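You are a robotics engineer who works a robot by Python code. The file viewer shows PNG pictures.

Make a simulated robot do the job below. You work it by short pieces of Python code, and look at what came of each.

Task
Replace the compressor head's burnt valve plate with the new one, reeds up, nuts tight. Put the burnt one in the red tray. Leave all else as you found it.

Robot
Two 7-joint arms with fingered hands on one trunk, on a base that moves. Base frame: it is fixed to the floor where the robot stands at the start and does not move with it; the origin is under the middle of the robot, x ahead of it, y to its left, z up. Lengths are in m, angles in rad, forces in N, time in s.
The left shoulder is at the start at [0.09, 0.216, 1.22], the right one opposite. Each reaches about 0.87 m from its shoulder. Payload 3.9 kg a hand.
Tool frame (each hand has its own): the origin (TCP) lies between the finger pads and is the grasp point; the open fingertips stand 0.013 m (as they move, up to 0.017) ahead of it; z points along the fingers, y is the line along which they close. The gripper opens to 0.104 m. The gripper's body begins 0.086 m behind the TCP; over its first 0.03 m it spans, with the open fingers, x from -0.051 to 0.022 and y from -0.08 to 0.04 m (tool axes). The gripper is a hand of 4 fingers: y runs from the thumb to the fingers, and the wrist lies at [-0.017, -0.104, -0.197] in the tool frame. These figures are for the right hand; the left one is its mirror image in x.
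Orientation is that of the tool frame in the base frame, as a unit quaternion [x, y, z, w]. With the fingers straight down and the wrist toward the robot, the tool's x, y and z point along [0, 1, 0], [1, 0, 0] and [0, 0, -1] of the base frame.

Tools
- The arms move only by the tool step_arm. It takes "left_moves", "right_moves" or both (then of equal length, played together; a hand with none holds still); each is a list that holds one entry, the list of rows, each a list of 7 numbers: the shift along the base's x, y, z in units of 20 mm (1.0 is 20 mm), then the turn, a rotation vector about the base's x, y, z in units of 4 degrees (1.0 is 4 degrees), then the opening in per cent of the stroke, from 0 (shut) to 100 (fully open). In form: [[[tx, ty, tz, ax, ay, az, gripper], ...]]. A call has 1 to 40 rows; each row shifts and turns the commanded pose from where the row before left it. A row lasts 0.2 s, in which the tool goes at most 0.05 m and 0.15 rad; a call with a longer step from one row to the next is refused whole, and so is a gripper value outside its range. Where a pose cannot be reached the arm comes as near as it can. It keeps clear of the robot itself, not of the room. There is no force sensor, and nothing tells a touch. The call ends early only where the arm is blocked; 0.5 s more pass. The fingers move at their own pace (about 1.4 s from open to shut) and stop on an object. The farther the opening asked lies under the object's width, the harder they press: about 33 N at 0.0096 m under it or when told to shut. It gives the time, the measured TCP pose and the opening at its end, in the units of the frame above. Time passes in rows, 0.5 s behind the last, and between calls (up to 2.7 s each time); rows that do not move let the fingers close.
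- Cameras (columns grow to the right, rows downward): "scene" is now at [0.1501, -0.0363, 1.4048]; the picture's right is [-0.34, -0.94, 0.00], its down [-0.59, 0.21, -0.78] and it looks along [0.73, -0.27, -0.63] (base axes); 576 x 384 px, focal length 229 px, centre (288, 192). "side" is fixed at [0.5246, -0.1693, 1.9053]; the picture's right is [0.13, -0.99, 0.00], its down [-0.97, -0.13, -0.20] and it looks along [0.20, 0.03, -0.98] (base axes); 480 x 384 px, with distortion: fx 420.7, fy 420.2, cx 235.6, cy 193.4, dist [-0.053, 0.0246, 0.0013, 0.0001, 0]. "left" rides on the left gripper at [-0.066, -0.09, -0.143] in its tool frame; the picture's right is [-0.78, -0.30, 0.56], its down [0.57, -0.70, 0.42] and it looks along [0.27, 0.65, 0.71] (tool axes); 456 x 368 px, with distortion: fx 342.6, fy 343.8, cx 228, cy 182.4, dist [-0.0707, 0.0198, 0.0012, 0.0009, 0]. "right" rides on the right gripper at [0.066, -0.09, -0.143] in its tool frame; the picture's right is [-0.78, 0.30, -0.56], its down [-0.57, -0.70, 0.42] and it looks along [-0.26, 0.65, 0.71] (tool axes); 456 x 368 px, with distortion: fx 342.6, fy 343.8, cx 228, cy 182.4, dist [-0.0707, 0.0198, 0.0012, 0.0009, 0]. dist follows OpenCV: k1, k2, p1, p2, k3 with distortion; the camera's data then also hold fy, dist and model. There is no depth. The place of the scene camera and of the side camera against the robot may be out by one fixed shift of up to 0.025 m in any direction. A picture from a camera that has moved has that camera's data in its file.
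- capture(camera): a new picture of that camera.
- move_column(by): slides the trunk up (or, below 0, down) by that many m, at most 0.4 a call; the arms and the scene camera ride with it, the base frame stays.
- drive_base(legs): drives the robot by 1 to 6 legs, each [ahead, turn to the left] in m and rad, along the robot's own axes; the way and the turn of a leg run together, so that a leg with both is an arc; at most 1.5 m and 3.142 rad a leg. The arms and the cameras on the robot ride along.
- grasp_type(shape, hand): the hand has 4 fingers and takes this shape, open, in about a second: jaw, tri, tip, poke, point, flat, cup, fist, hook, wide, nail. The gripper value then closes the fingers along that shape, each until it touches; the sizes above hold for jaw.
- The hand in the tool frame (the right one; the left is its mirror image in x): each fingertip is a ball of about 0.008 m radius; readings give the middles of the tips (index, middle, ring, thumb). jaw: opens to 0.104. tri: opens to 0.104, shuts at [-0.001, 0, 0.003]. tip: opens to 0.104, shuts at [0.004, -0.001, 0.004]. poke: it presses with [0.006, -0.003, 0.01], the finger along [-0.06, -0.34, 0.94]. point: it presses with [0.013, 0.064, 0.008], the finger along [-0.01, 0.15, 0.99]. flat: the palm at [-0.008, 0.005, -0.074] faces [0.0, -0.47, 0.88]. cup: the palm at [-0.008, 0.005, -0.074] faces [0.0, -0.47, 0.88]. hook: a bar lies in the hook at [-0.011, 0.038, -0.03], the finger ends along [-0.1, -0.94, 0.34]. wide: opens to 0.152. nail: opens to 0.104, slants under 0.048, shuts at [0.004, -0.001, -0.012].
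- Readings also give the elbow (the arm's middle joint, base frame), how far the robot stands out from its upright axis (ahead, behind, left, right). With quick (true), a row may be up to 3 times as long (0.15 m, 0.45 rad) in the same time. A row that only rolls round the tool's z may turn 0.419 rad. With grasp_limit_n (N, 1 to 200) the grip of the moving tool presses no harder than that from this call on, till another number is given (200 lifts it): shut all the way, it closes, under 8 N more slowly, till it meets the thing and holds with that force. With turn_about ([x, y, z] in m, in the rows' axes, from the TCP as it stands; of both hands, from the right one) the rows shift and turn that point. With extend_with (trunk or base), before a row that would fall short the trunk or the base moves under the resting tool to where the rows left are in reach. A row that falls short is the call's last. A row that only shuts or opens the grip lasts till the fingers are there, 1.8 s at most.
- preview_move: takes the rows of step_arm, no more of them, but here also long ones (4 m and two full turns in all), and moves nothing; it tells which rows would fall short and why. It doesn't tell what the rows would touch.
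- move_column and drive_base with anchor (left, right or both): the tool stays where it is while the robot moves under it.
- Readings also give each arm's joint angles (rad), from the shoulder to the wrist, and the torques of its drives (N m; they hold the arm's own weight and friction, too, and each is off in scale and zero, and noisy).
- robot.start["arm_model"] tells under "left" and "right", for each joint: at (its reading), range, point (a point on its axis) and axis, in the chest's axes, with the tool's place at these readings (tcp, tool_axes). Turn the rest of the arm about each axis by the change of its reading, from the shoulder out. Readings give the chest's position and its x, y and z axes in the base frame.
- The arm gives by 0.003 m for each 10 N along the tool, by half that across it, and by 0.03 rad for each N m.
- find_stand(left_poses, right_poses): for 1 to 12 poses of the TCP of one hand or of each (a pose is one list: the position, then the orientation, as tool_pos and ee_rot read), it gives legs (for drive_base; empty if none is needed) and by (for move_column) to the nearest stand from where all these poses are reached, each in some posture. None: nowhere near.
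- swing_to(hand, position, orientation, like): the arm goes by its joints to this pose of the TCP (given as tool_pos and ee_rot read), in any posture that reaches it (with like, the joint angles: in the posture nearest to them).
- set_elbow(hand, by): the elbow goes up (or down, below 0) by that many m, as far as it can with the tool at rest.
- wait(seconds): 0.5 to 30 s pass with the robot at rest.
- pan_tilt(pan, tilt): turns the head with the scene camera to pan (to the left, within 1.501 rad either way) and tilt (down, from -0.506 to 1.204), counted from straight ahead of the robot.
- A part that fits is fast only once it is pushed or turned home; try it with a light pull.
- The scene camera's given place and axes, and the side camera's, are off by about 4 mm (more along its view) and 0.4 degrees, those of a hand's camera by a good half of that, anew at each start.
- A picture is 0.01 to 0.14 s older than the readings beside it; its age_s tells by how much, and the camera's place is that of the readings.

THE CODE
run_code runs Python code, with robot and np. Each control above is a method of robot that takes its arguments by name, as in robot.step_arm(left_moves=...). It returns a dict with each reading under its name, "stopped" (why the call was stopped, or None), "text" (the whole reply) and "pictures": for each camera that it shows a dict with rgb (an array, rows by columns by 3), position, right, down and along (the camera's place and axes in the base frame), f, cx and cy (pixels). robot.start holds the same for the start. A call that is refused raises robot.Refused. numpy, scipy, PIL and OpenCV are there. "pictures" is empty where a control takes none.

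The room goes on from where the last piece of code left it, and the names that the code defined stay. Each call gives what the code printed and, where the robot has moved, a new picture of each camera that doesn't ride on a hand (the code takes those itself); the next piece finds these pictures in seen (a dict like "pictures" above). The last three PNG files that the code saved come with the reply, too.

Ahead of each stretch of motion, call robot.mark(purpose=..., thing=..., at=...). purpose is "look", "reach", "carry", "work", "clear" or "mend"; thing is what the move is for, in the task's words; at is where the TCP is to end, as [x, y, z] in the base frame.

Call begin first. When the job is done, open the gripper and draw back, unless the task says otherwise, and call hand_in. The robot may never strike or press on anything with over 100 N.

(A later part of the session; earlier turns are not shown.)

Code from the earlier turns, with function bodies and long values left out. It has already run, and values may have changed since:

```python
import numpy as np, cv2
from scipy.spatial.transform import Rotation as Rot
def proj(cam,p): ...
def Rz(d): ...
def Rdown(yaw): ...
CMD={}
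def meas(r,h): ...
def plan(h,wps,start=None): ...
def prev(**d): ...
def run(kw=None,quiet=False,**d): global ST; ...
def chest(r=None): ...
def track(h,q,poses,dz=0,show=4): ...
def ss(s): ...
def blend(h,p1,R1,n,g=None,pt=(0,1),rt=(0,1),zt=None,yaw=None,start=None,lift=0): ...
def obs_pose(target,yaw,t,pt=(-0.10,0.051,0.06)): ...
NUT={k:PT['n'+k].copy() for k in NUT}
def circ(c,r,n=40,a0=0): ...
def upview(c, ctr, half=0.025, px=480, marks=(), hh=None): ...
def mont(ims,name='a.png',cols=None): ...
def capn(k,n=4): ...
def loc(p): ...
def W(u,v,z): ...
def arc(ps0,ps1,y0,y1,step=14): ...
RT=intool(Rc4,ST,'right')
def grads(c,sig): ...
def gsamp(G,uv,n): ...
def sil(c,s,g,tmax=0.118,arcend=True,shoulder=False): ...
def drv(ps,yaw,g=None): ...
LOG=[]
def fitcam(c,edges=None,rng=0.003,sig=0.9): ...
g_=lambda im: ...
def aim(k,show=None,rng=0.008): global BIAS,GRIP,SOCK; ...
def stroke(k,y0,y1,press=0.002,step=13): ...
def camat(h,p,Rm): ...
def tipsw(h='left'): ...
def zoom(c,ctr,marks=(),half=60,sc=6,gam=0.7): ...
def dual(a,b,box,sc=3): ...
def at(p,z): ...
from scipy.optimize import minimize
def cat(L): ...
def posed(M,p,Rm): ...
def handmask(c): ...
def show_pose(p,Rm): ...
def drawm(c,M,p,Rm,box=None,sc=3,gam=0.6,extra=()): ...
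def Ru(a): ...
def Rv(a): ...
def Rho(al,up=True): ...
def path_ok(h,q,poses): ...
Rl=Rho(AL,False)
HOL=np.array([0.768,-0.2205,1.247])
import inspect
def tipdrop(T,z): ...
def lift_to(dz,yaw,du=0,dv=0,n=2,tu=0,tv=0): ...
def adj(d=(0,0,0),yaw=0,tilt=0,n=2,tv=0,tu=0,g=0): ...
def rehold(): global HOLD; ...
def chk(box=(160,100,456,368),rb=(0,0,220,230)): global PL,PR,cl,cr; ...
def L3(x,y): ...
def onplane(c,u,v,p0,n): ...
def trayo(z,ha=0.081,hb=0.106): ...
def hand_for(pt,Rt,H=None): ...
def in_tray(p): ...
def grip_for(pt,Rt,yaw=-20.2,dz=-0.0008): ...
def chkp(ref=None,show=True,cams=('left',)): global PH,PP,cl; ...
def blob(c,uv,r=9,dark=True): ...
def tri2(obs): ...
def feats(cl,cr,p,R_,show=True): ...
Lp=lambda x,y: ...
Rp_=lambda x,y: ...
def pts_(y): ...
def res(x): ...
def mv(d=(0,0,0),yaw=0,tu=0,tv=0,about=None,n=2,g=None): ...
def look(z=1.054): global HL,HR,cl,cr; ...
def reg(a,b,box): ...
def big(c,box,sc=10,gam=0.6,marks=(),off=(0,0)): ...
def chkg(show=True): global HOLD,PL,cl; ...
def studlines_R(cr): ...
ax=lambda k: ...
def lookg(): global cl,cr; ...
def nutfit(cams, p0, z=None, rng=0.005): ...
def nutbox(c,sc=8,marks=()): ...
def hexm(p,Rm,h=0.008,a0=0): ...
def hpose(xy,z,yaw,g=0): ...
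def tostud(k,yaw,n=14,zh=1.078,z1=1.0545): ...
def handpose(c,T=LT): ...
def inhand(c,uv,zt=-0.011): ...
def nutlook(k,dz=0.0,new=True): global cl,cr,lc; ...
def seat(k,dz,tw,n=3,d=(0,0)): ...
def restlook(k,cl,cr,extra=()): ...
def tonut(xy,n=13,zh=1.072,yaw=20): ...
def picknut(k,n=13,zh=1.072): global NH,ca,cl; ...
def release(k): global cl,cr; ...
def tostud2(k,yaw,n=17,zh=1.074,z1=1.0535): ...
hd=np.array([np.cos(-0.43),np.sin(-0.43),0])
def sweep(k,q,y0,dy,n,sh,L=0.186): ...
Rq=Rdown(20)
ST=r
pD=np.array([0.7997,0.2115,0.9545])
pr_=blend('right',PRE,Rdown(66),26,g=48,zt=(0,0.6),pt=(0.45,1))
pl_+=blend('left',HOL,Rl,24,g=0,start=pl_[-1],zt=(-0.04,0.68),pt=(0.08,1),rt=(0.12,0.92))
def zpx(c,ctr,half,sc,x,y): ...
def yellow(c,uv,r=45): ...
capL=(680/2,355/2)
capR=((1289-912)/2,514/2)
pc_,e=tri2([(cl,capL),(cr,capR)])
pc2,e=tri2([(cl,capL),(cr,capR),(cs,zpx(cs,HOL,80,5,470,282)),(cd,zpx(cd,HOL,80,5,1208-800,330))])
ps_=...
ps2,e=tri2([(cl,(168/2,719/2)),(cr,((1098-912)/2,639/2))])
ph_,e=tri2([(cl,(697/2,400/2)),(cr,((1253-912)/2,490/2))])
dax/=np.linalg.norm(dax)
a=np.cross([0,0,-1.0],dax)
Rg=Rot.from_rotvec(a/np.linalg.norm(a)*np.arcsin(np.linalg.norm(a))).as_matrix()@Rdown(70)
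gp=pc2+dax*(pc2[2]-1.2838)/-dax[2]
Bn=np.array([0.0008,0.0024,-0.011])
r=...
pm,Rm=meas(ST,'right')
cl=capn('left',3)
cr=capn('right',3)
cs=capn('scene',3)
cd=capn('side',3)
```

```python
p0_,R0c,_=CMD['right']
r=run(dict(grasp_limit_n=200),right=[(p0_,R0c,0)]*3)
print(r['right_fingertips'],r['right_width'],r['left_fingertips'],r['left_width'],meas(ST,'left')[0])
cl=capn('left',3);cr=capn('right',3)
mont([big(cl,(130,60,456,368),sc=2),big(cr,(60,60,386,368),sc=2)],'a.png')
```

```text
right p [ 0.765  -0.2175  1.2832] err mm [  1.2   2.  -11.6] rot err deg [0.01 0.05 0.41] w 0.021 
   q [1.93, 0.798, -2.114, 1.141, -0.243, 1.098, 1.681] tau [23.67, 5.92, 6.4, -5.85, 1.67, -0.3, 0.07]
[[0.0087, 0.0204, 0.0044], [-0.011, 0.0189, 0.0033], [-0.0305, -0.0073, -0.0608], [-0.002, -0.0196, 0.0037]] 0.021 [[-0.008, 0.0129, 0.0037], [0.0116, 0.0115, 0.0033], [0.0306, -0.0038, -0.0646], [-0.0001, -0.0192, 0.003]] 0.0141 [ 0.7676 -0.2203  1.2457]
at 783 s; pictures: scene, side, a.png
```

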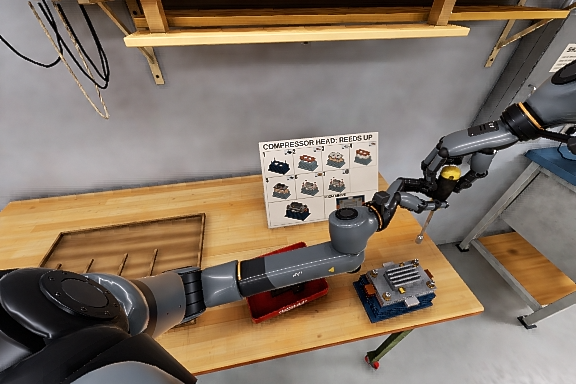

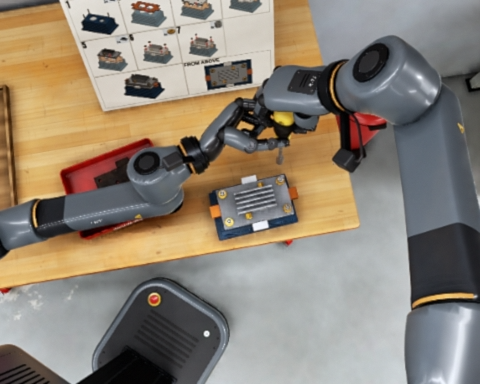

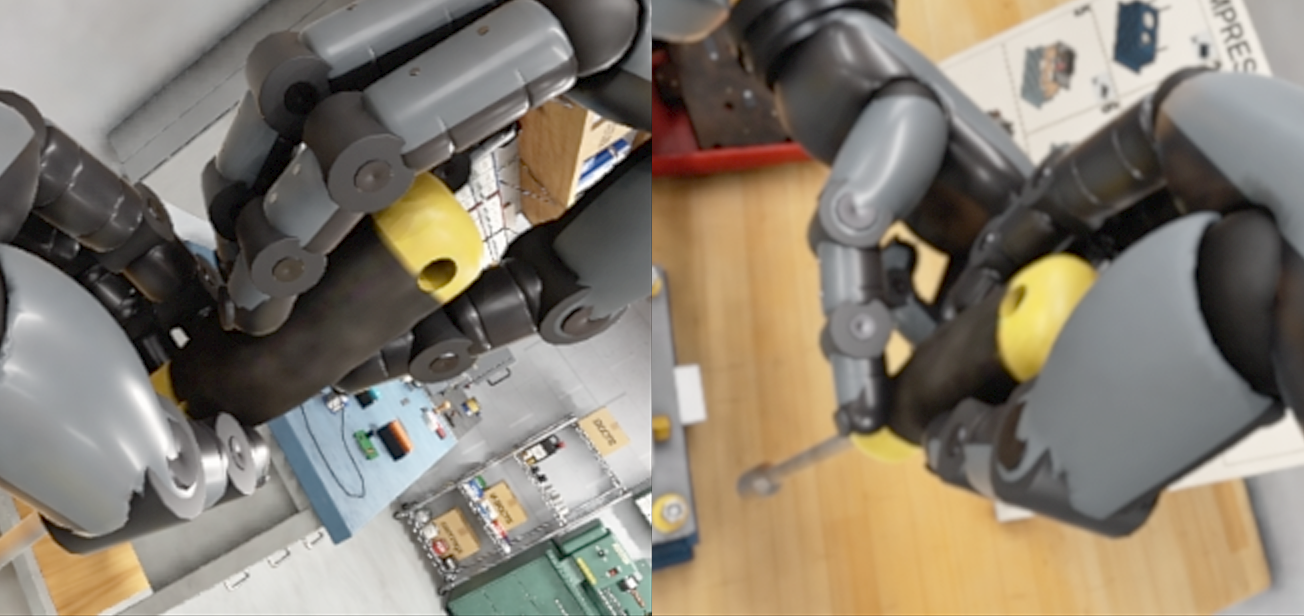

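```python
SH=hd*0.055
OB=obs_pose(W(0.0,0.055,1.0416),-59,20,(-0.085,0.04,0.064));print(loc(OB[0]),loc(camat('left',*OB)['position']))
co=camat('left',*OB);print({k:np.round(np.ravel(proj(co,NUT[k]))).tolist() for k in NUT})
p0_,R0c,_=CMD['left']
pl_=[(p0_,R0c,48),(p0_-0.012*R0c[:,2],R0c,48),(p0_-0.04*R0c[:,2],R0c,48)]
pl_+=blend('left',OB[0]-SH,OB[1],19,g=48,start=pl_[-1],pt=(-0.15,0.8),zt=(0.25,1),rt=(0.05,1))
print(' '.join(str(np.round(loc(p_)*1e3).astype(int)) for p_,R_,g in pl_))
q=track('left',np.array(ST['left_joint angles']),pl_)
prev(left=pl_)
```

```text
[0.0732 0.1285 1.0881] [-0.0185  0.2499  1.1929]
{'FL': [408.0, 146.0], 'BL': [324.0, 190.0], 'BR': [303.0, 111.0], 'FR': [359.0, 76.0]}
[  68  -56 1247] [  72  -45 1247] [  83  -19 1247] [  76    9 1247] [  73   20 1247] [  70   32 1247] [  67   45 1247] [  63   58 1246] [  60   72 1240] [  56   86 1231] [  53   99 1221] [  49  112 1208] [  46  125 1195] [  43  136 1180] [  40  146 1166] [  38  155 1151] [  36  162 1137] [  35  167 1124] [  35  168 1112] [  35  168 1101] [  35  168 1093] [  35  168 1088]
   3 [ 0.04  0.3  -0.52  2.04 -0.04 -0.35  1.88] 0.0
   7 [-0.01  0.55 -0.51  2.24  0.12 -0.42  1.68] 0.0
   11 [-0.05  0.95 -0.55  2.36  0.12 -0.39  1.55] 0.0
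   15 [ 0.01  1.25 -0.72  2.4  -0.11 -0.39  1.51] 0.0
   19 [ 0.22  1.31 -1.01  2.38 -0.21 -0.54  1.34] 0.0
   21 [ 0.28  1.29 -1.08  2.37 -0.21 -0.6   1.26] 0.0
every row is in reach
left fingertips at the last pose, as now bent (base frame): [[0.657, -0.04, 1.089], [0.673, -0.029, 1.089], [0.669, 0.014, 1.147], [0.648, -0.009, 1.079]]
at 783 s; pictures: scene, side
```

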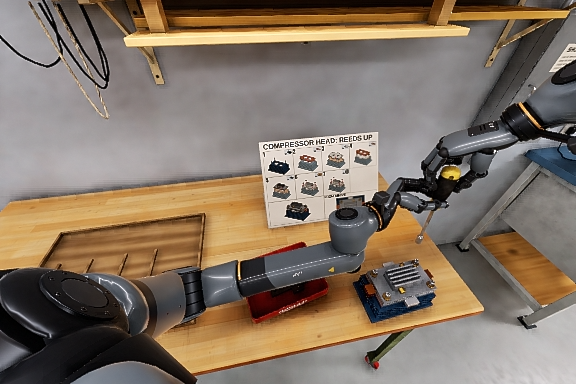

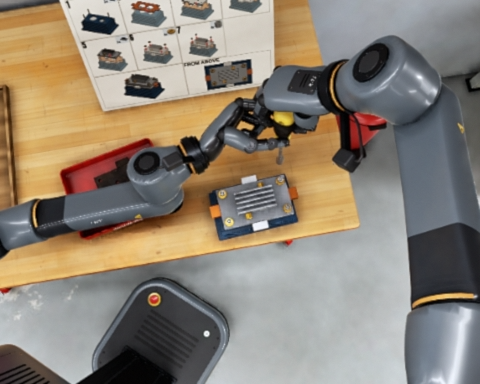

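```python
SH=hd*0.05
p0_,R0c,_=CMD['left']
robot.mark(purpose='clear',thing='nut driver',at=list(map(float,OB[0])))
pl_=[(p0_,R0c,48),(p0_-0.012*R0c[:,2],R0c,48),(p0_-0.04*R0c[:,2],R0c,48)]
pl_+=blend('left',OB[0]-SH,OB[1],19,g=48,start=pl_[-1],pt=(-0.15,0.8),zt=(0.25,1),rt=(0.05,1))
r=run(left=pl_)
print(r['right_fingertips'],r['right_width'])
cr=capn('right',3);DR0=cr
mont([big(cr,(60,60,386,368),sc=3)],'a.png')
```

```text
left p [ 0.6609 -0.0257  1.0864] err mm [-1.1 -0.1 -1.7] rot err deg [-0.08  0.42  0.13] w 0.0502 
   q [0.6, 1.391, -1.401, 2.342, -0.365, -0.578, 1.567] tau [6.03, 6.02, 3.34, 5.8, -0.48, -0.04, -0.05]
[[0.0089, 0.0216, 0.0039], [-0.011, 0.0189, 0.0033], [-0.0298, -0.0034, -0.0635], [-0.0008, -0.0193, 0.0027]] 0.0206
at 789 s; pictures: scene, side, a.png
```

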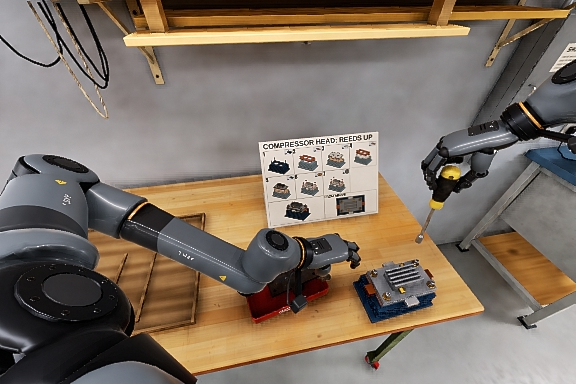

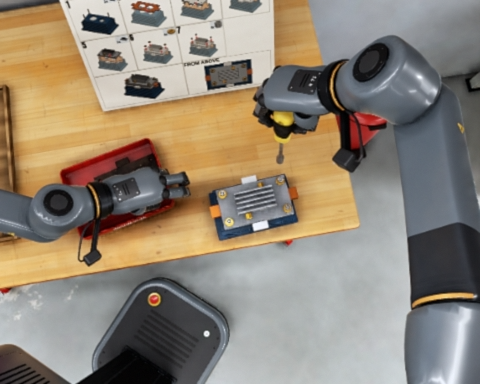

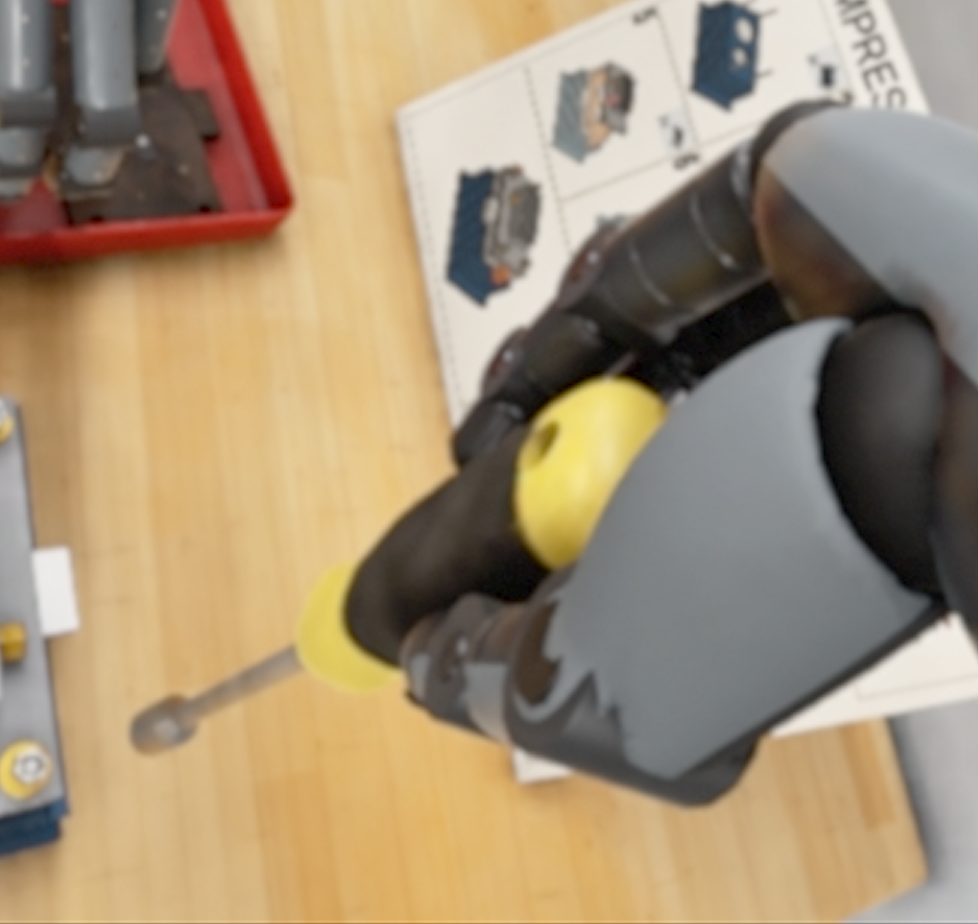

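```python
robot.mark(purpose='reach',thing='nuts',at=list(map(float,at(NUT['BR'],1.24))))
b0=np.array(ST['robot x, y, heading']);m0={h:meas(ST,h) for h in CMD}
r=robot.drive_base(legs=[[0.05,0.0]]);ST=r;print(r['text'])
b1=np.array(r['robot x, y, heading']);Rb_=Rz(np.degrees(b1[2]-b0[2]))
for h in CMD:
    CMD[h][0]=np.r_[b1[:2],0]+Rb_@(CMD[h][0]-np.r_[b0[:2],0]);CMD[h][1]=Rb_@CMD[h][1]
    pm,Rm=meas(r,h);print(h,np.round((pm-CMD[h][0])*1e3,1),np.round(np.degrees(Rot.from_matrix(Rm@CMD[h][1].T).as_rotvec()),2))
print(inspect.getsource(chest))
cl=capn('left',4);lc,d,f=fitcam(cl,rng=0.005,sig=0.8);print(d,f)
mont([big(cl,(250,20,456,260),sc=4,marks=[proj(lc,circ(at(NUT[k],1.0325),0.0093)) for k in NUT])],'a.png')
```

```text
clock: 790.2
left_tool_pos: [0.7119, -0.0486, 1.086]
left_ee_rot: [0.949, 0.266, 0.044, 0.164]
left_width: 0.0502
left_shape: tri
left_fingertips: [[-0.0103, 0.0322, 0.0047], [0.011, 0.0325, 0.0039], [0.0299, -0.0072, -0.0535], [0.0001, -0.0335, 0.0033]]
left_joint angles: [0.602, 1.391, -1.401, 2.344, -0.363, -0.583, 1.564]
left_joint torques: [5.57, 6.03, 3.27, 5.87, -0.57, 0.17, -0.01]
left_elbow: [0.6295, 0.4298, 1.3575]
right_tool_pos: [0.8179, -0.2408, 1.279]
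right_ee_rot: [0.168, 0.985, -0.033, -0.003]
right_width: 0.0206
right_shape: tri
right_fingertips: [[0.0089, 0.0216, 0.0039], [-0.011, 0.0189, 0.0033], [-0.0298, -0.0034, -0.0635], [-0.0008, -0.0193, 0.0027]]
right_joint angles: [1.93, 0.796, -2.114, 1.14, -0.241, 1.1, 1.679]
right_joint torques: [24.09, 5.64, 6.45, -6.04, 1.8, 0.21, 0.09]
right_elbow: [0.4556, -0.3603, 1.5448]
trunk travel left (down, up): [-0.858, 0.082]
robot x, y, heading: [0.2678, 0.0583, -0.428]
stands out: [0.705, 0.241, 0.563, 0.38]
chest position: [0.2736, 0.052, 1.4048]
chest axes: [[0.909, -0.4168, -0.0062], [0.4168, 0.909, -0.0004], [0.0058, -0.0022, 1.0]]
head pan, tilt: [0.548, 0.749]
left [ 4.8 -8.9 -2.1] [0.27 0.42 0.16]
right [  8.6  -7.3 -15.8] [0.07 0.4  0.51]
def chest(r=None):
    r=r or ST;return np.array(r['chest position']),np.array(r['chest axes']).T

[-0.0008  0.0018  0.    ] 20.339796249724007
at 790 s; pictures: scene, side, a.png
```

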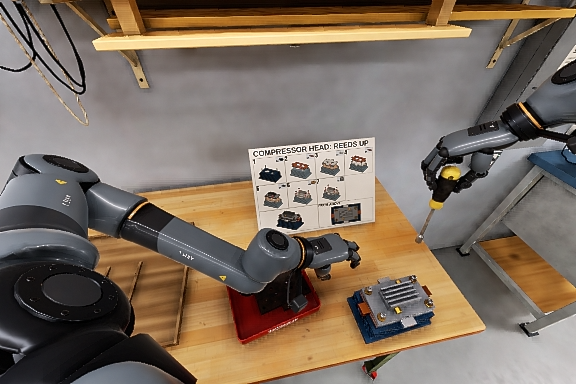

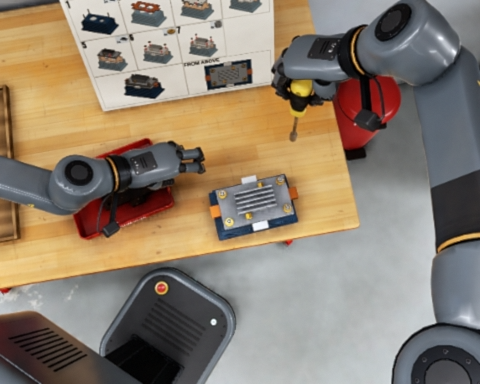

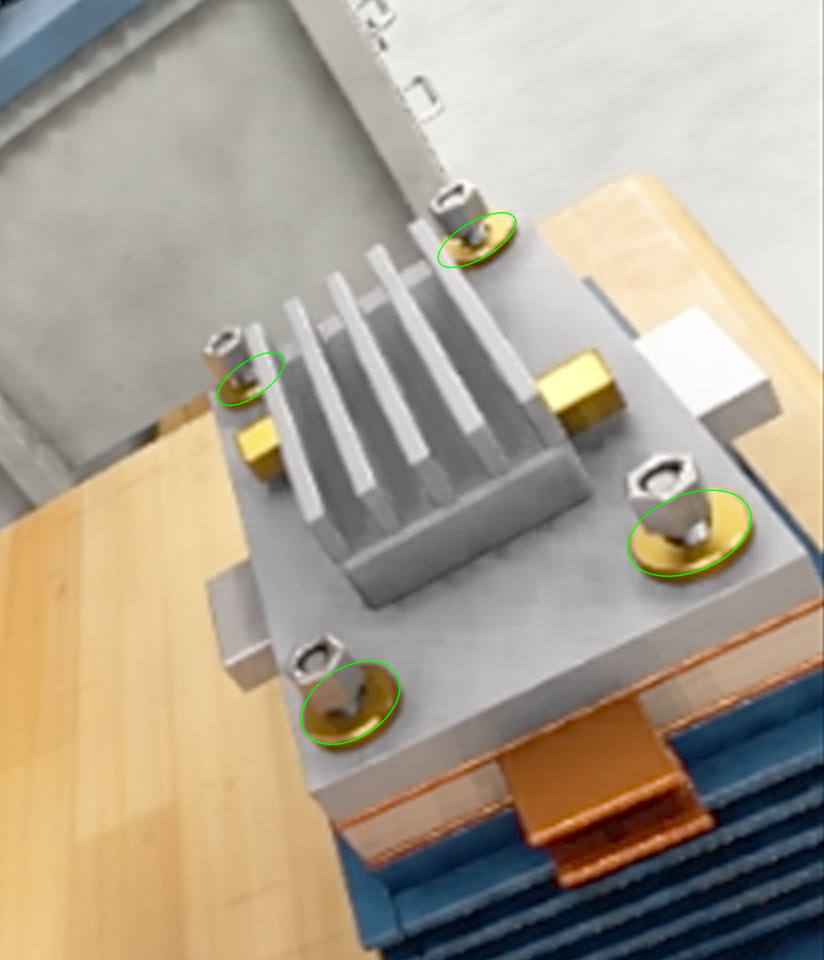

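```python
cr=capn('right',4);pm,Rm=handpose(cr,RT);print(pm,meas(ST,'right')[0],np.round(np.degrees(Rot.from_matrix(Rm@CMD['right'][1].T).as_rotvec()),2))
CMD['left'][0]=handpose(cl)[0]
BIAS=pm-CMD['right'][0];print(BIAS)
rt=dict(RT);rt['rgb']=cr['rgb'];GR=grads(cr,0.9);GRIP=np.array([-0.001,0.0,0.004])
def scR(x,L=0.189):
    s=np.array([x[0],x[1],L]);g=GRIP+[x[2],x[3],0];return -np.minimum(gsamp(GR,*sil(rt,s,g,0.085,shoulder=True)),7).mean()+0.05*(x[2]**2+x[3]**2)/0.003**2
gs=np.arange(-0.012,0.0121,0.001);b=min((scR([a,b,0,0]),a,b) for a in gs for b in gs);print(b)
o=minimize(lambda y:scR(y*1e-3),np.r_[b[1:],0,0]*1e3,method='Nelder-Mead',options=dict(initial_simplex=np.r_[b[1:],0,0]*1e3+np.vstack([np.zeros(4),np.eye(4)])));print(o.x,o.fun)
SOCK=np.r_[o.x[:2]*1e-3,0.189];GRIP=GRIP+np.r_[o.x[2:]*1e-3,0]
im=big(cr,(90,250,200,330),sc=8)
for q in sil(rt,SOCK,GRIP,0.085,shoulder=True)[0]: cv2.circle(im,(int((q[0]-90)*8),int((q[1]-250)*8)),2,(0,255,0),-1)
mont([im],'a.png')
RISE={k:0.0038 for k in NUT};TURN={k:0 for k in NUT};GR_=0
def hop2(k,y0,y1,hover=0.008,n=7,lift=0.004,step=17):
    ps0=CMD['right'][0]+CMD['right'][1]@SOCK+BIAS;ps1=NUT[k]+[0,0,RISE[k]+hover];sg=np.sign(y1-y0);pr=[];y=y0
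    for i in range(1,n+1):
        s=i/n;a=ss(s/0.85);c=ss((s-0.3)/0.7) if ps0[2]>ps1[2]+0.015 else a
        y+=sg*min(abs(y1-y),(4 if i==1 else 8.0));pr.append(drv(ps0+(ps1-ps0)*[a,a,c]+[0,0,lift*np.sin(np.pi*s)],y))
    if abs(y1-y)>0.1:
        m=int(np.ceil(abs(y1-y)/step))+1;w=np.r_[0.75,np.ones(max(m-3,0)),0.75,0.4][-m:];s=np.cumsum(w)/w.sum()
        pr+=[drv(ps1,y+(y1-y)*a) for a in s]
    return pr
pr=hop2('BR',70,362,hover=0.010,n=8,lift=0.0)
print(len(pr),' '.join(str(np.round(loc(p_+R_@SOCK+BIAS)*1e3).astype(int)) for p_,R_,g in pr[:9]))
prev(right=pr)
```

```text
[ 0.8181 -0.2396  1.2779] [ 0.8179 -0.2408  1.279 ] [0.06 0.33 0.5 ]
[ 0.0088 -0.0062 -0.0169]
(np.float64(-7.0), np.float64(0.003000000000000013), np.float64(-0.0019999999999999914))
[ 3. -2.  0.  0.] -7.0
23 [  92  -98 1089] [  82  -92 1089] [  69  -85 1087] [  56  -77 1082] [  44  -70 1074] [  34  -65 1066] [  30  -62 1059] [  30  -62 1055] [  30  -62 1055]
every row is in reach
right fingertips at the last pose, as now bent (base frame): [[0.748, -0.227, 1.245], [0.747, -0.247, 1.245], [0.724, -0.266, 1.314], [0.707, -0.238, 1.246]]
at 790 s; pictures: scene, side, a.png
```

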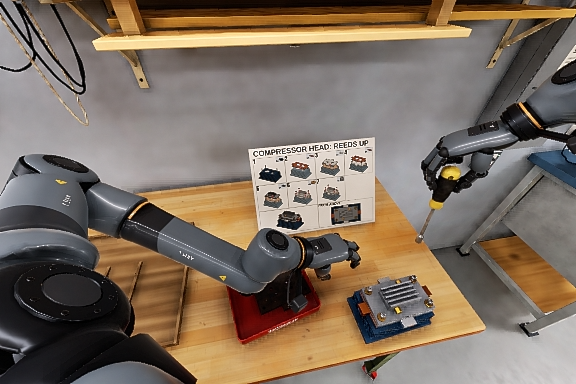

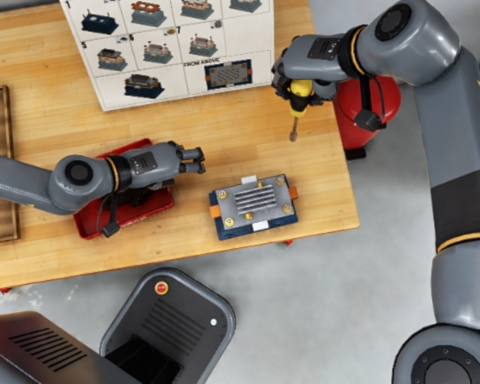

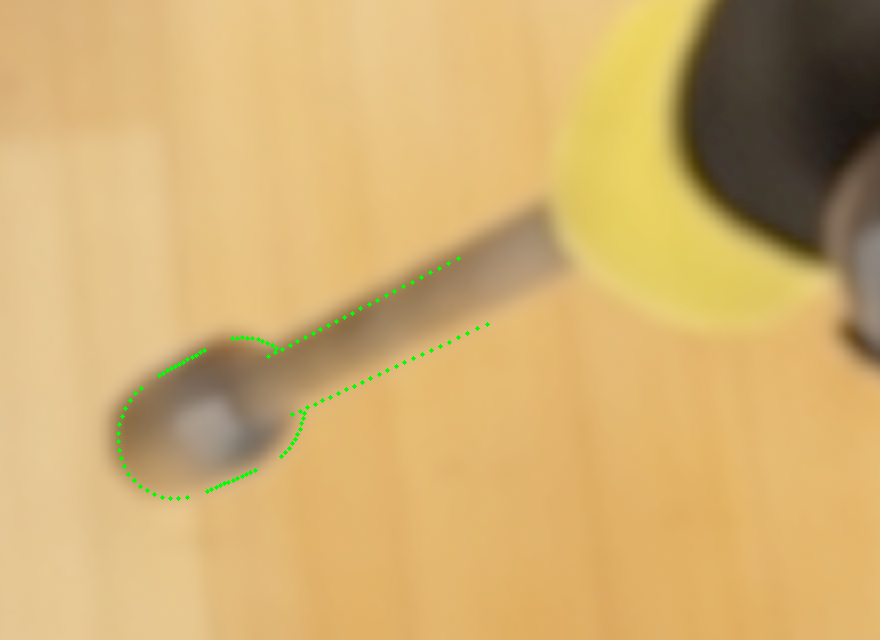

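```python
r=run(right=pr)
sh_=[];lc=aim('BR',show=sh_);mont(sh_,'a.png')
mont([big(LOG[-1][0],(250,20,456,260),sc=3),big(LOG[-1][1],(0,130,206,368),sc=3)],'b.png')
```

```text
right p [ 0.7275 -0.2379  1.2482] err mm [  1.7  -5.3 -13. ] rot err deg [-0.07 -0.16  0.59] w 0.02 
   q [2.03, 1.222, -1.962, 1.906, -1.552, 0.665, -2.491] tau [17.12, 3.23, 7.51, -4.56, 0.71, -1.16, 0.18]
sock [  6.4  -4.9 188.7] grip [0.3 1.2] sh [ 0.4 -0.5] -28.6 fix r [0.2 0.7] 18 l [ 0.5 -0.5] 19 bias [  2.4  -4.8 -13.1] tips [ 21.6  18.9 -20.2] 0.02 off [-7.2  7.7 17.8]
at 795 s; pictures: scene, side, a.png, b.png
```

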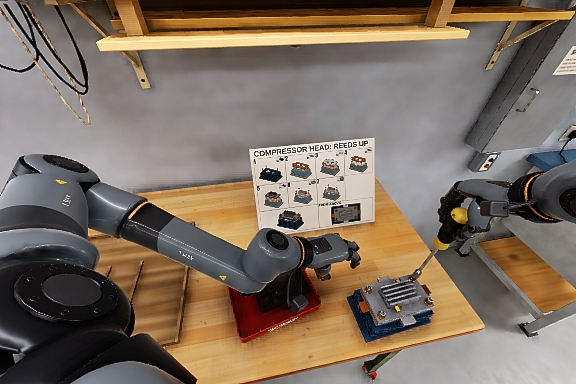

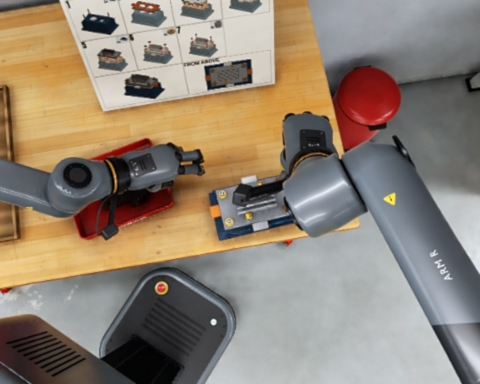

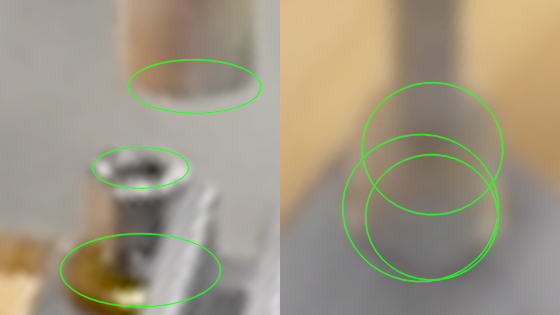

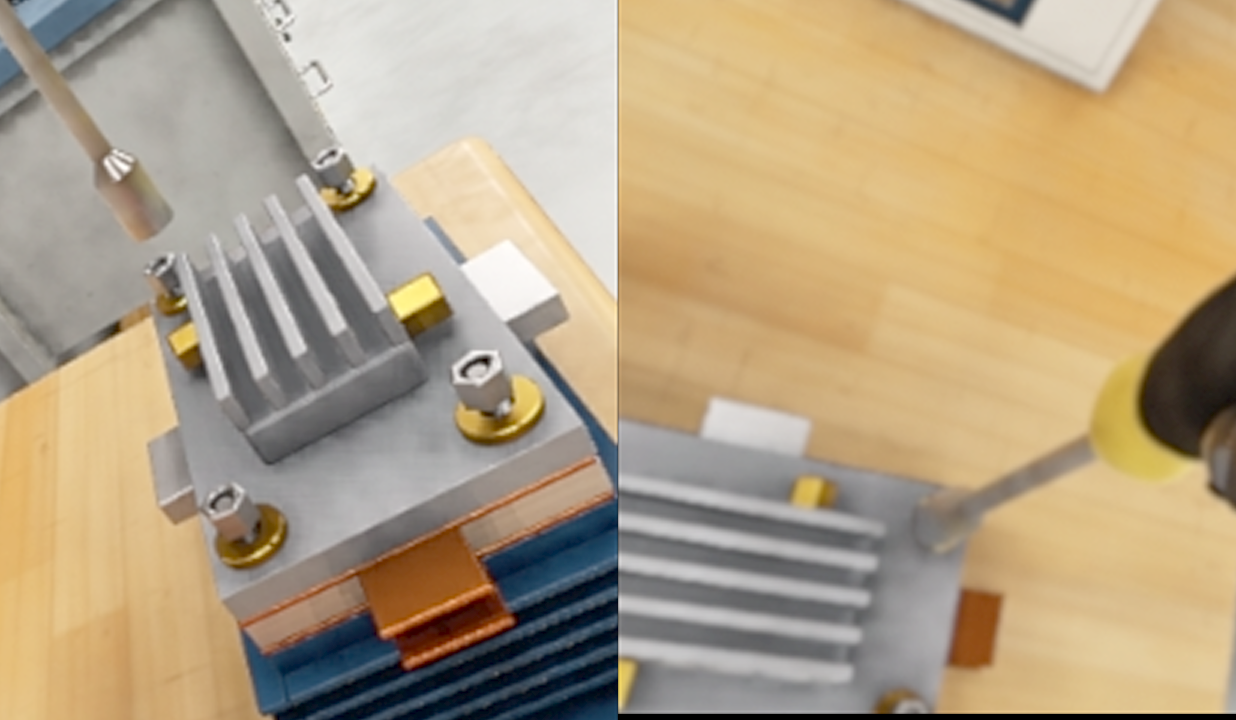

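```python
k='BR';y=362
p,Rm,g=drv(NUT[k]+[0,0,RISE[k]+0.006],y)
r=run(right=plan('right',[dict(p=p,R=Rm,g=g,about=SOCK,n=3)]))
sh_=[];lc=aim(k,show=sh_)
def silshow(k):
    lc,rc,S,f=LOG[-1];rt=dict(RT);rt['rgb']=rc['rgb'];pm,Rm=CMD['right'][0]+BIAS,CMD['right'][1];out=[]
    for c,uv in ((lc,sil(lc,pm+Rm@SOCK,pm+Rm@GRIP)[0]),(rt,sil(rt,SOCK,GRIP,0.085,shoulder=True)[0])):
        u,v=uv[0].astype(int);x0=int(np.clip(u-30,0,456-64));y0=int(np.clip(v-36,0,368-64));im=big(c,(x0,y0,x0+64,y0+64),sc=5,gam=0.8)
        for q in uv: cv2.circle(im,(int((q[0]-x0)*5),int((q[1]-y0)*5)),1,(0,255,0),-1)
        out.append(im)
    return out
mont(sh_+silshow(k),'a.png')
```

```text
right p [ 0.733  -0.2387  1.241 ] err mm [  1.2  -4.3 -12.3] rot err deg [ 0.08 -0.15  0.36] w 0.0206 
   q [2.021, 1.197, -1.969, 1.897, -1.607, 0.644, -2.443] tau [17.42, 2.65, 7.65, -4.38, 0.55, -1.07, 0.1]
sock [  6.2  -3.4 188.8] grip [0. 2.] sh [1.3 0.6] -30.4 fix r [-0.4 -0.3] 19 l [ 0.4 -0.5] 19 bias [  2.1  -3.9 -12.2] tips [ 21.6  18.9 -20.4] 0.0206 off [ 1.4  0.2 10.6]
at 796 s; pictures: scene, side, a.png
```

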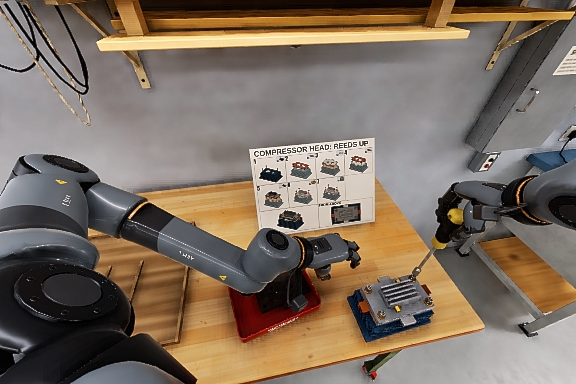

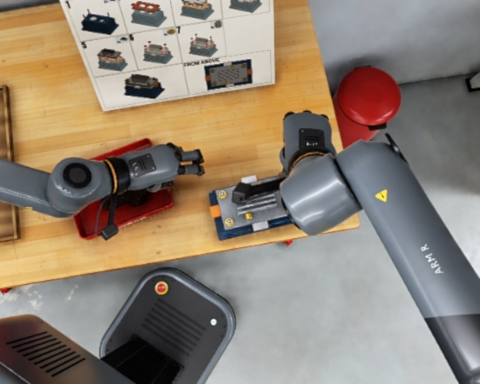

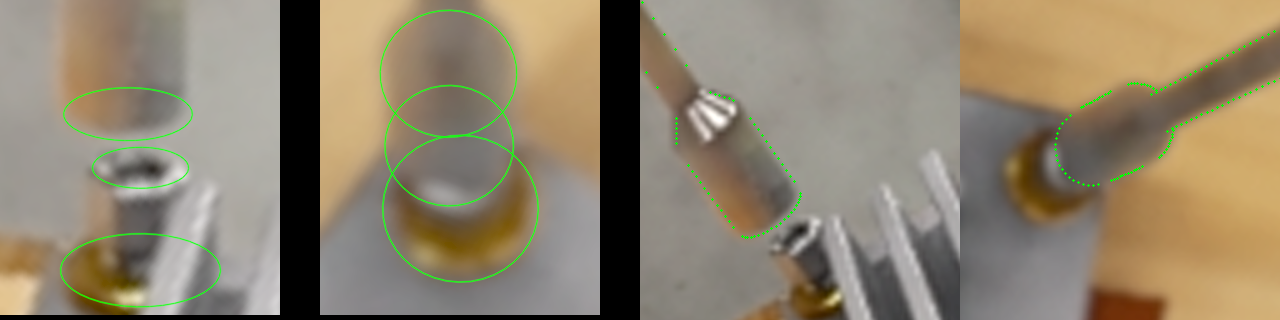

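```python
robot.mark(purpose='work',thing='nuts',at=list(map(float,at(NUT[k],1.232))))
c0_=LOG[-1][0]
def nv(l,k,px=300): return g_(upview(l,NUT[k]+[0,0,-0.001],half=0.013,px=px,hh=0.015))
l1=stroke(k,362,42,press=0.003)
print(ST['right_joint angles'])
l1c=fitcam(l1,rng=0.003,sig=0.8)[0]
mont([nv(c0_,k,400),nv(l1c,k,400)],'a.png')
```

```text
end err [-0.6 -1.   1.7] tau [17.87, 2.46, 7.36, -3.96, 1.13, -0.56, 0.06] tips y [ 21.6  18.9 -20.4] 0.0203 None
[1.963, 1.197, -2.162, 1.775, -0.545, 0.508, 2.197]
at 803 s; pictures: scene, side, a.png
```

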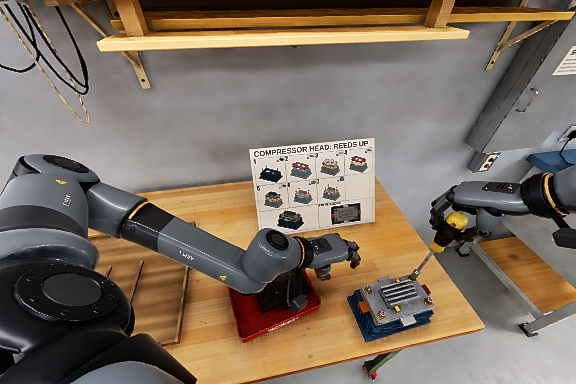

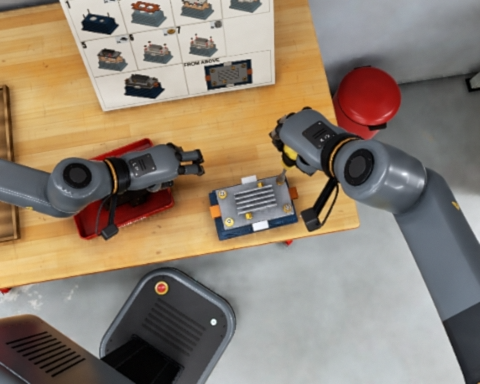

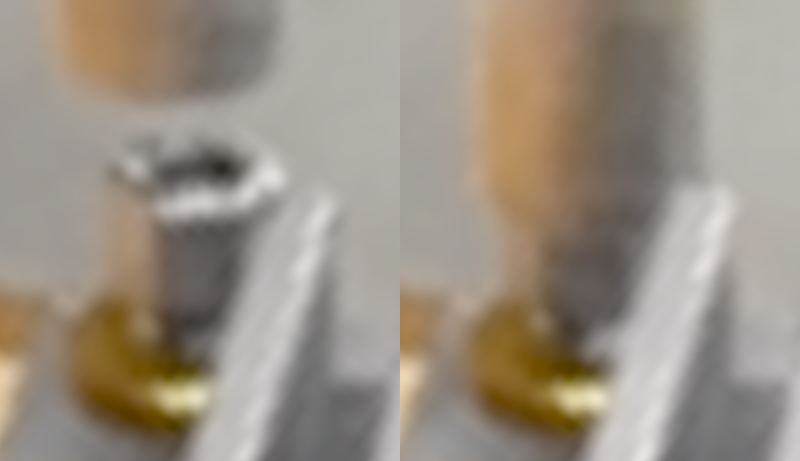

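```python
REFL=fitcam(cl,rng=0.003,sig=0.8)[0]
def alignL(c):
    # shift of this picture against the reference, from the head's left end
    sh,cc_=reg(REFL,c,(320,165,450,240));o=dict(REFL);M=np.array([[1,0,-sh[0]],[0,1,-sh[1]]],np.float32)
    o['rgb']=cv2.warpAffine(c['rgb'],M,(456,368),flags=cv2.INTER_CUBIC);return o
def ruler(c,k,px=300):
    c=alignL(c);im=g_(upview(c,NUT[k]+[0,0,-0.002],half=0.012,px=px,hh=0.013))
    w=NUT[k]-c['position'];ce=np.linalg.norm(w[:2])/np.linalg.norm(w)
    for z in range(0,5):
        y=int((0.013-(z*1e-3+0.002)*ce)/0.024*px);im[y,:40 if z%4 else px:(1 if z%4 else 3)]=(0,255,0)
    return im
HIST={k:[ruler(REFL,k)] for k in NUT}
def rew(k,y1=42,y0=362,hover=0.007):
    top=NUT[k]+[0,0,RISE[k]]
    pr=[drv(top+[0,0,z],y1) for z in (0.002,0.007)]+arc(top+[0,0,hover],top+[0,0,hover],y1,y0,18)
    r=run(right=pr,quiet=True)
    if r['stopped']: print(r['stopped'])
    sh_=[];lc=aim(k,show=sh_);HIST[k].append(ruler(lc,k));return sh_
sh_=rew(k)
mont(HIST[k]+sh_,'a.png')
```

```text
sock [  9.1  -4.8 188.3] grip [-0.2  1.3] sh [-0.7 -0.3] -30.8 fix r [0.3 1. ] 19 l [ 0.4 -0.5] 19 bias [  1.7  -5.  -11.5] tips [ 20.   17.4 -20.4] 0.0203 off [-1.2  2.4 11. ]
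at 808 s; pictures: scene, side, a.png
```

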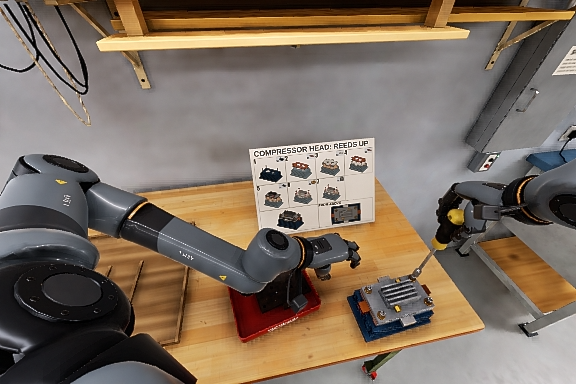

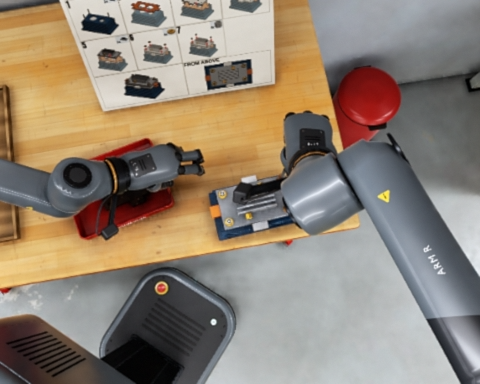

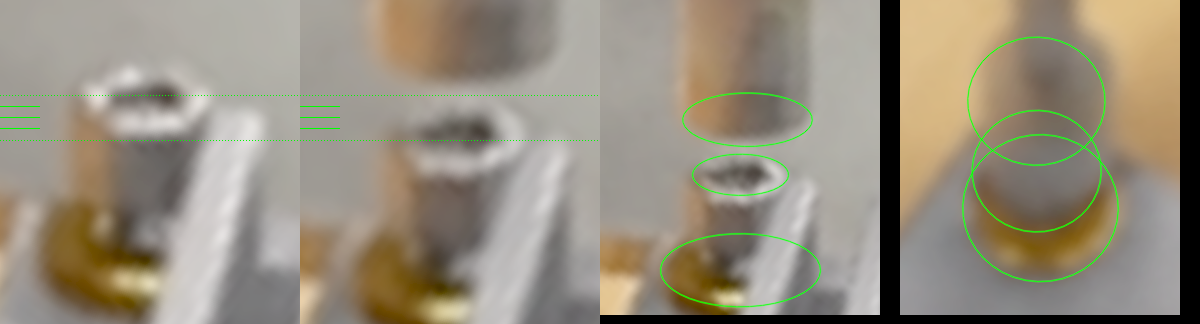

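```python
REFL=c0_
HIST={j:[ruler(REFL,j)] for j in NUT};HIST[k].append(ruler(LOG[-1][0],k))
out=[]
for i in range(2):
    l1=stroke(k,362,42,press=0.003);out.append(ruler(l1,k))
    sh_=rew(k)
mont(HIST[k]+out,'a.png');mont(sh_+silshow(k),'b.png');print(RISE)
```

```text
end err [-0.7  1.2  3. ] tau [16.64, 2.42, 5.79, -2.55, 0.64, -0.52, 0.14] tips y [ 20.   17.4 -20.7] 0.0203 None
sock [ 11.6  -5.6 187.5] grip [0.  1.1] sh [-0.5 -0.7] -30.5 fix r [0.6 1.8] 20 l [0.1 0.6] 20 bias [  1.8  -4.  -11.3] tips [ 20.   17.  -20.8] 0.0195 off [0.5 3.5 9.9]
  end err [-0.2 -0.4  3.9] tau [15.86, 1.72, 5.35, -2.69, 0.52, -0.4, 0.04] tips y [ 20.   17.  -20.5] 0.0194 None
sock [ 12.9  -9.  188.4] grip [0.1 1.1] sh [-0.7 -0.5] -30.9 fix r [0.6 1.7] 19 l [ 1.7 -0.7] 19 bias [ 2.7 -3.7 -9.6] tips [ 20.   17.  -20.5] 0.0196 off [-1.8  2.2  8.8]
{'FL': 0.0038, 'BL': 0.0038, 'BR': 0.0011333333333333332, 'FR': 0.0038}
at 831 s; pictures: scene, side, a.png, b.png
```

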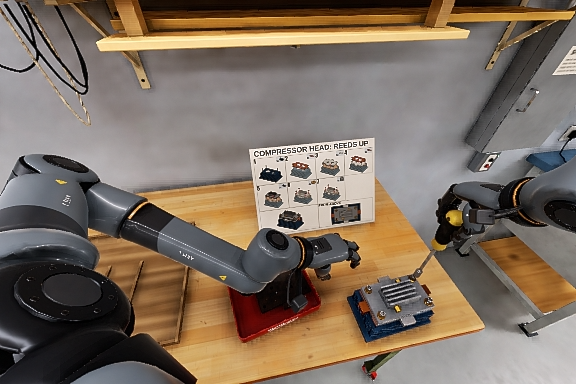

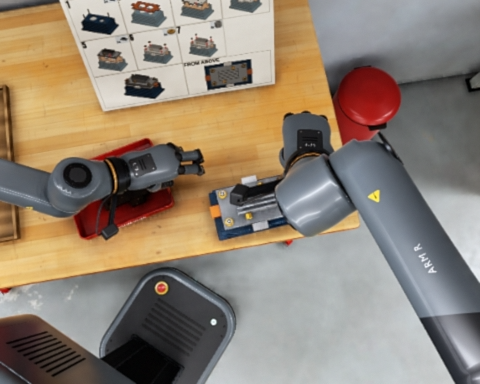

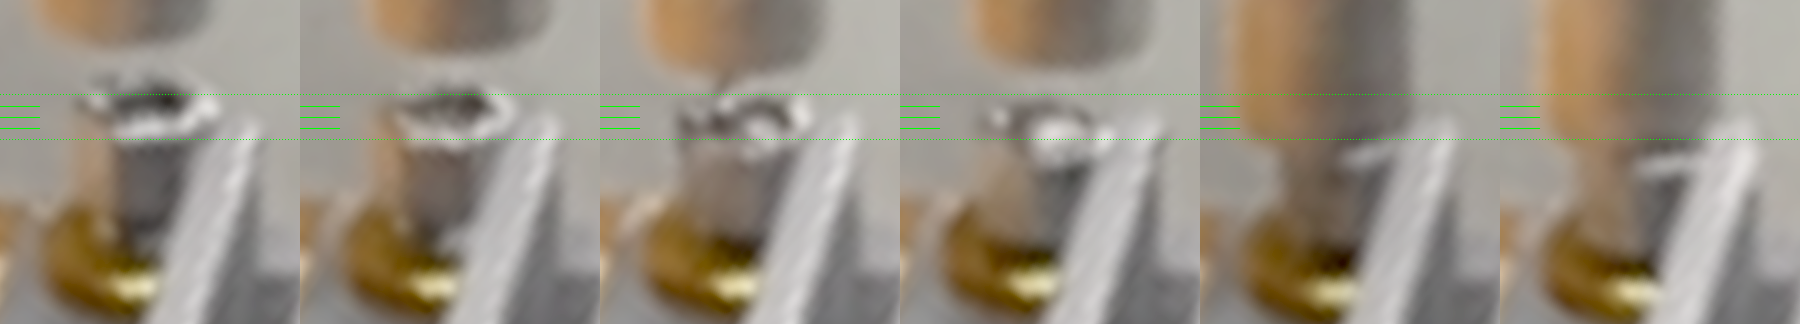

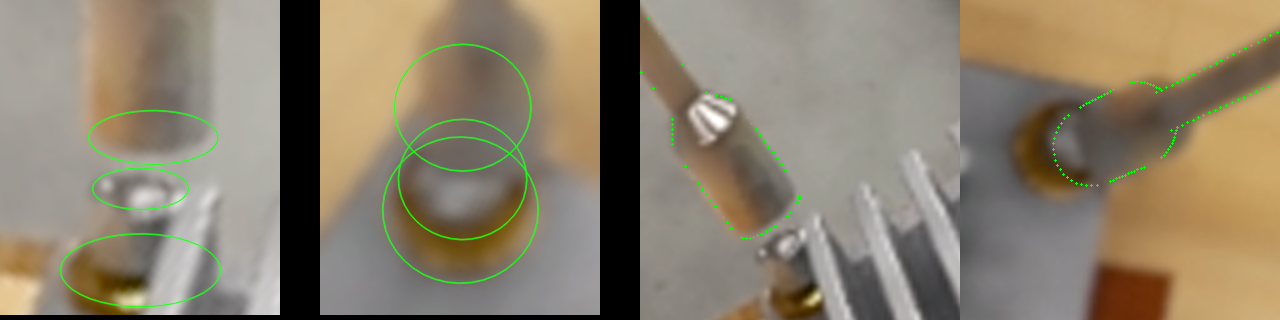

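```python
print([np.round(x[2]*1e3,1).tolist() for x in LOG[-5:]])
ims=[big(x[1],(85,160,275,330),sc=3) for x in LOG[-4:]]
mont([dual(DR0,LOG[-4][1],(85,160,295,330),sc=4),dual(LOG[-4][1],LOG[-1][1],(85,160,295,330),sc=4)],'a.png')
mont([big(x[1],(90,275,150,325),sc=7) for x in LOG[-4:]],'b.png')
```

```text
[[6.4, -4.9, 188.7], [6.2, -3.4, 188.8], [9.1, -4.8, 188.3], [11.6, -5.6, 187.5], [12.9, -9.0, 188.4]]
at 831 s; pictures: a.png, b.png
```

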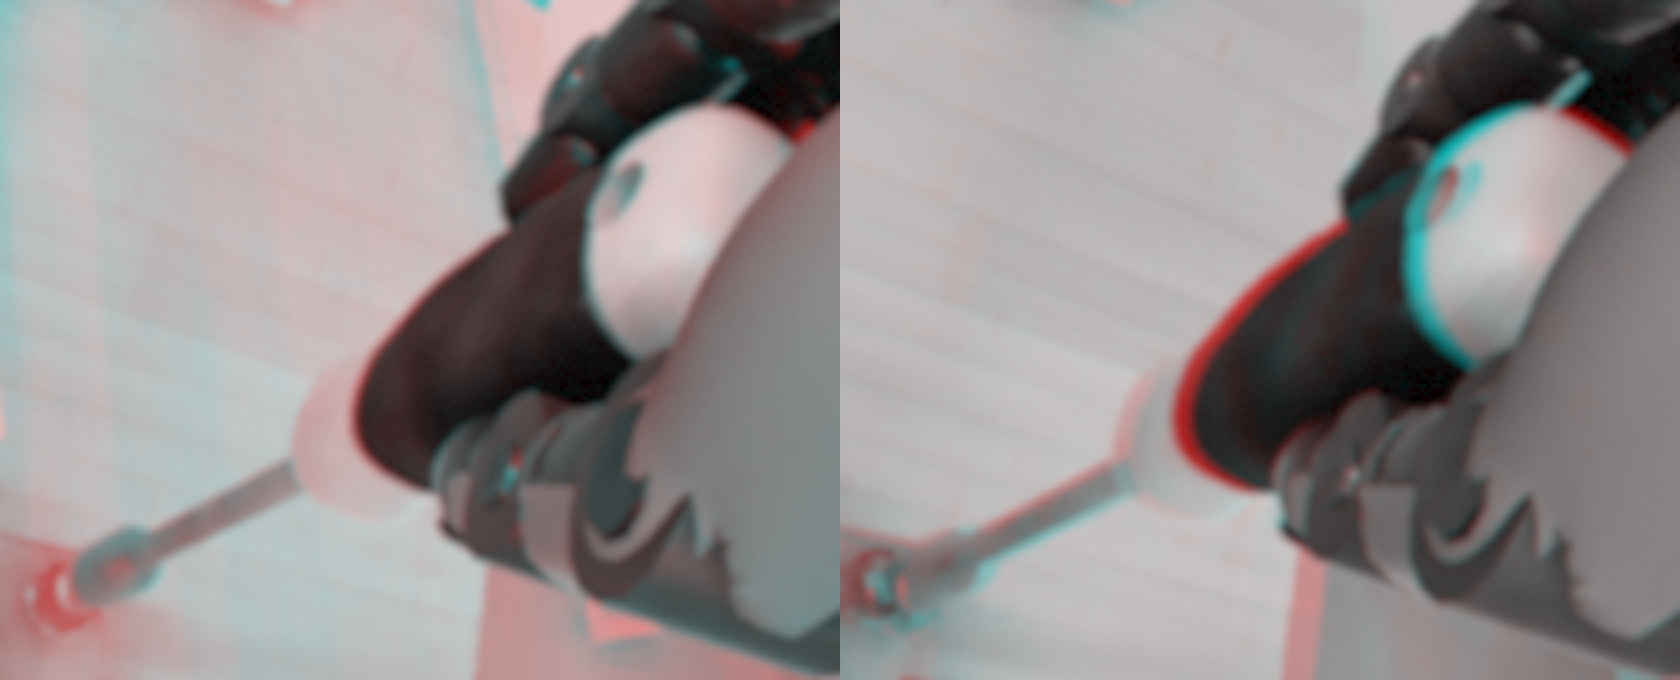

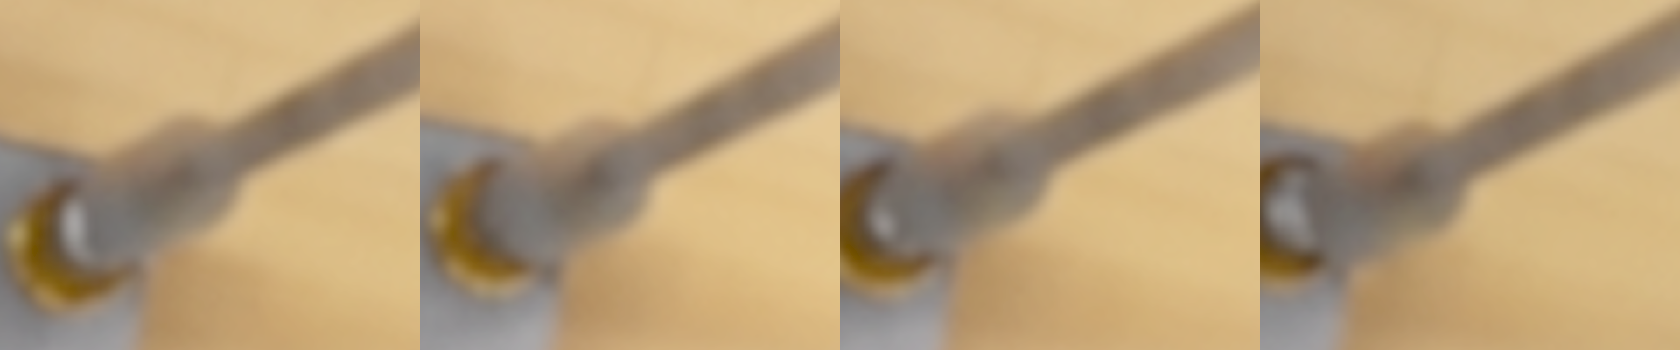

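```python
def feat(c):
    im=c['rgb'].astype(np.float32);g=im[...,1]
    return np.clip((g-45)/70,0,1)
def shift(a,b,box):
    x0,y0,x1,y1=box;A=feat(a)[y0:y1,x0:x1];B=feat(b);best=None
    f=lambda s:np.mean((cv2.warpAffine(B,np.array([[1,0,-x0-s[0]],[0,1,-y0-s[1]]],np.float32),(x1-x0,y1-y0),flags=cv2.INTER_LINEAR)-A)**2)
    b0=min((f((i,j)),i,j) for i in range(-12,13,2) for j in range(-12,13,2))
    o=minimize(f,np.array(b0[1:],float),method='Nelder-Mead',options=dict(initial_simplex=np.array(b0[1:],float)+[[0,0],[1,0],[0,1]],xatol=0.02,fatol=1e-7));return o.x,o.fun
REFD=LOG[-4][1]
BX={'cap':(224,196,244,246),'collar':(168,243,192,281)}
for x in [(0,DR0)]+LOG[-5:]:
    print({n:(np.round(shift(REFD,x[1],b)[0],2).tolist(),round(float(shift(REFD,x[1],b)[1]),4)) for n,b in BX.items()})
im=big(REFD,(85,160,295,330),sc=5)
for b in BX.values(): cv2.rectangle(im,((b[0]-85)*5,(b[1]-160)*5),((b[2]-85)*5,(b[3]-160)*5),(0,255,0))
mont([im],'a.png')
```

```text
{'cap': ([0.42, 0.48], 0.0037), 'collar': ([1.83, -0.05], 0.0002)}
{'cap': ([1.84, 0.18], 0.0017), 'collar': ([0.0, 0.13], 0.0001)}
{'cap': ([0.0, 0.0], 0.0), 'collar': ([0.0, 0.0], 0.0)}
{'cap': ([-2.19, 0.07], 0.0022), 'collar': ([-1.61, -0.1], 0.0007)}
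{'cap': ([-4.25, 0.41], 0.0017), 'collar': ([-4.34, -0.49], 0.0008)}
{'cap': ([-5.06, 0.21], 0.0068), 'collar': ([-5.02, 0.12], 0.0005)}
at 831 s; pictures: a.png
```

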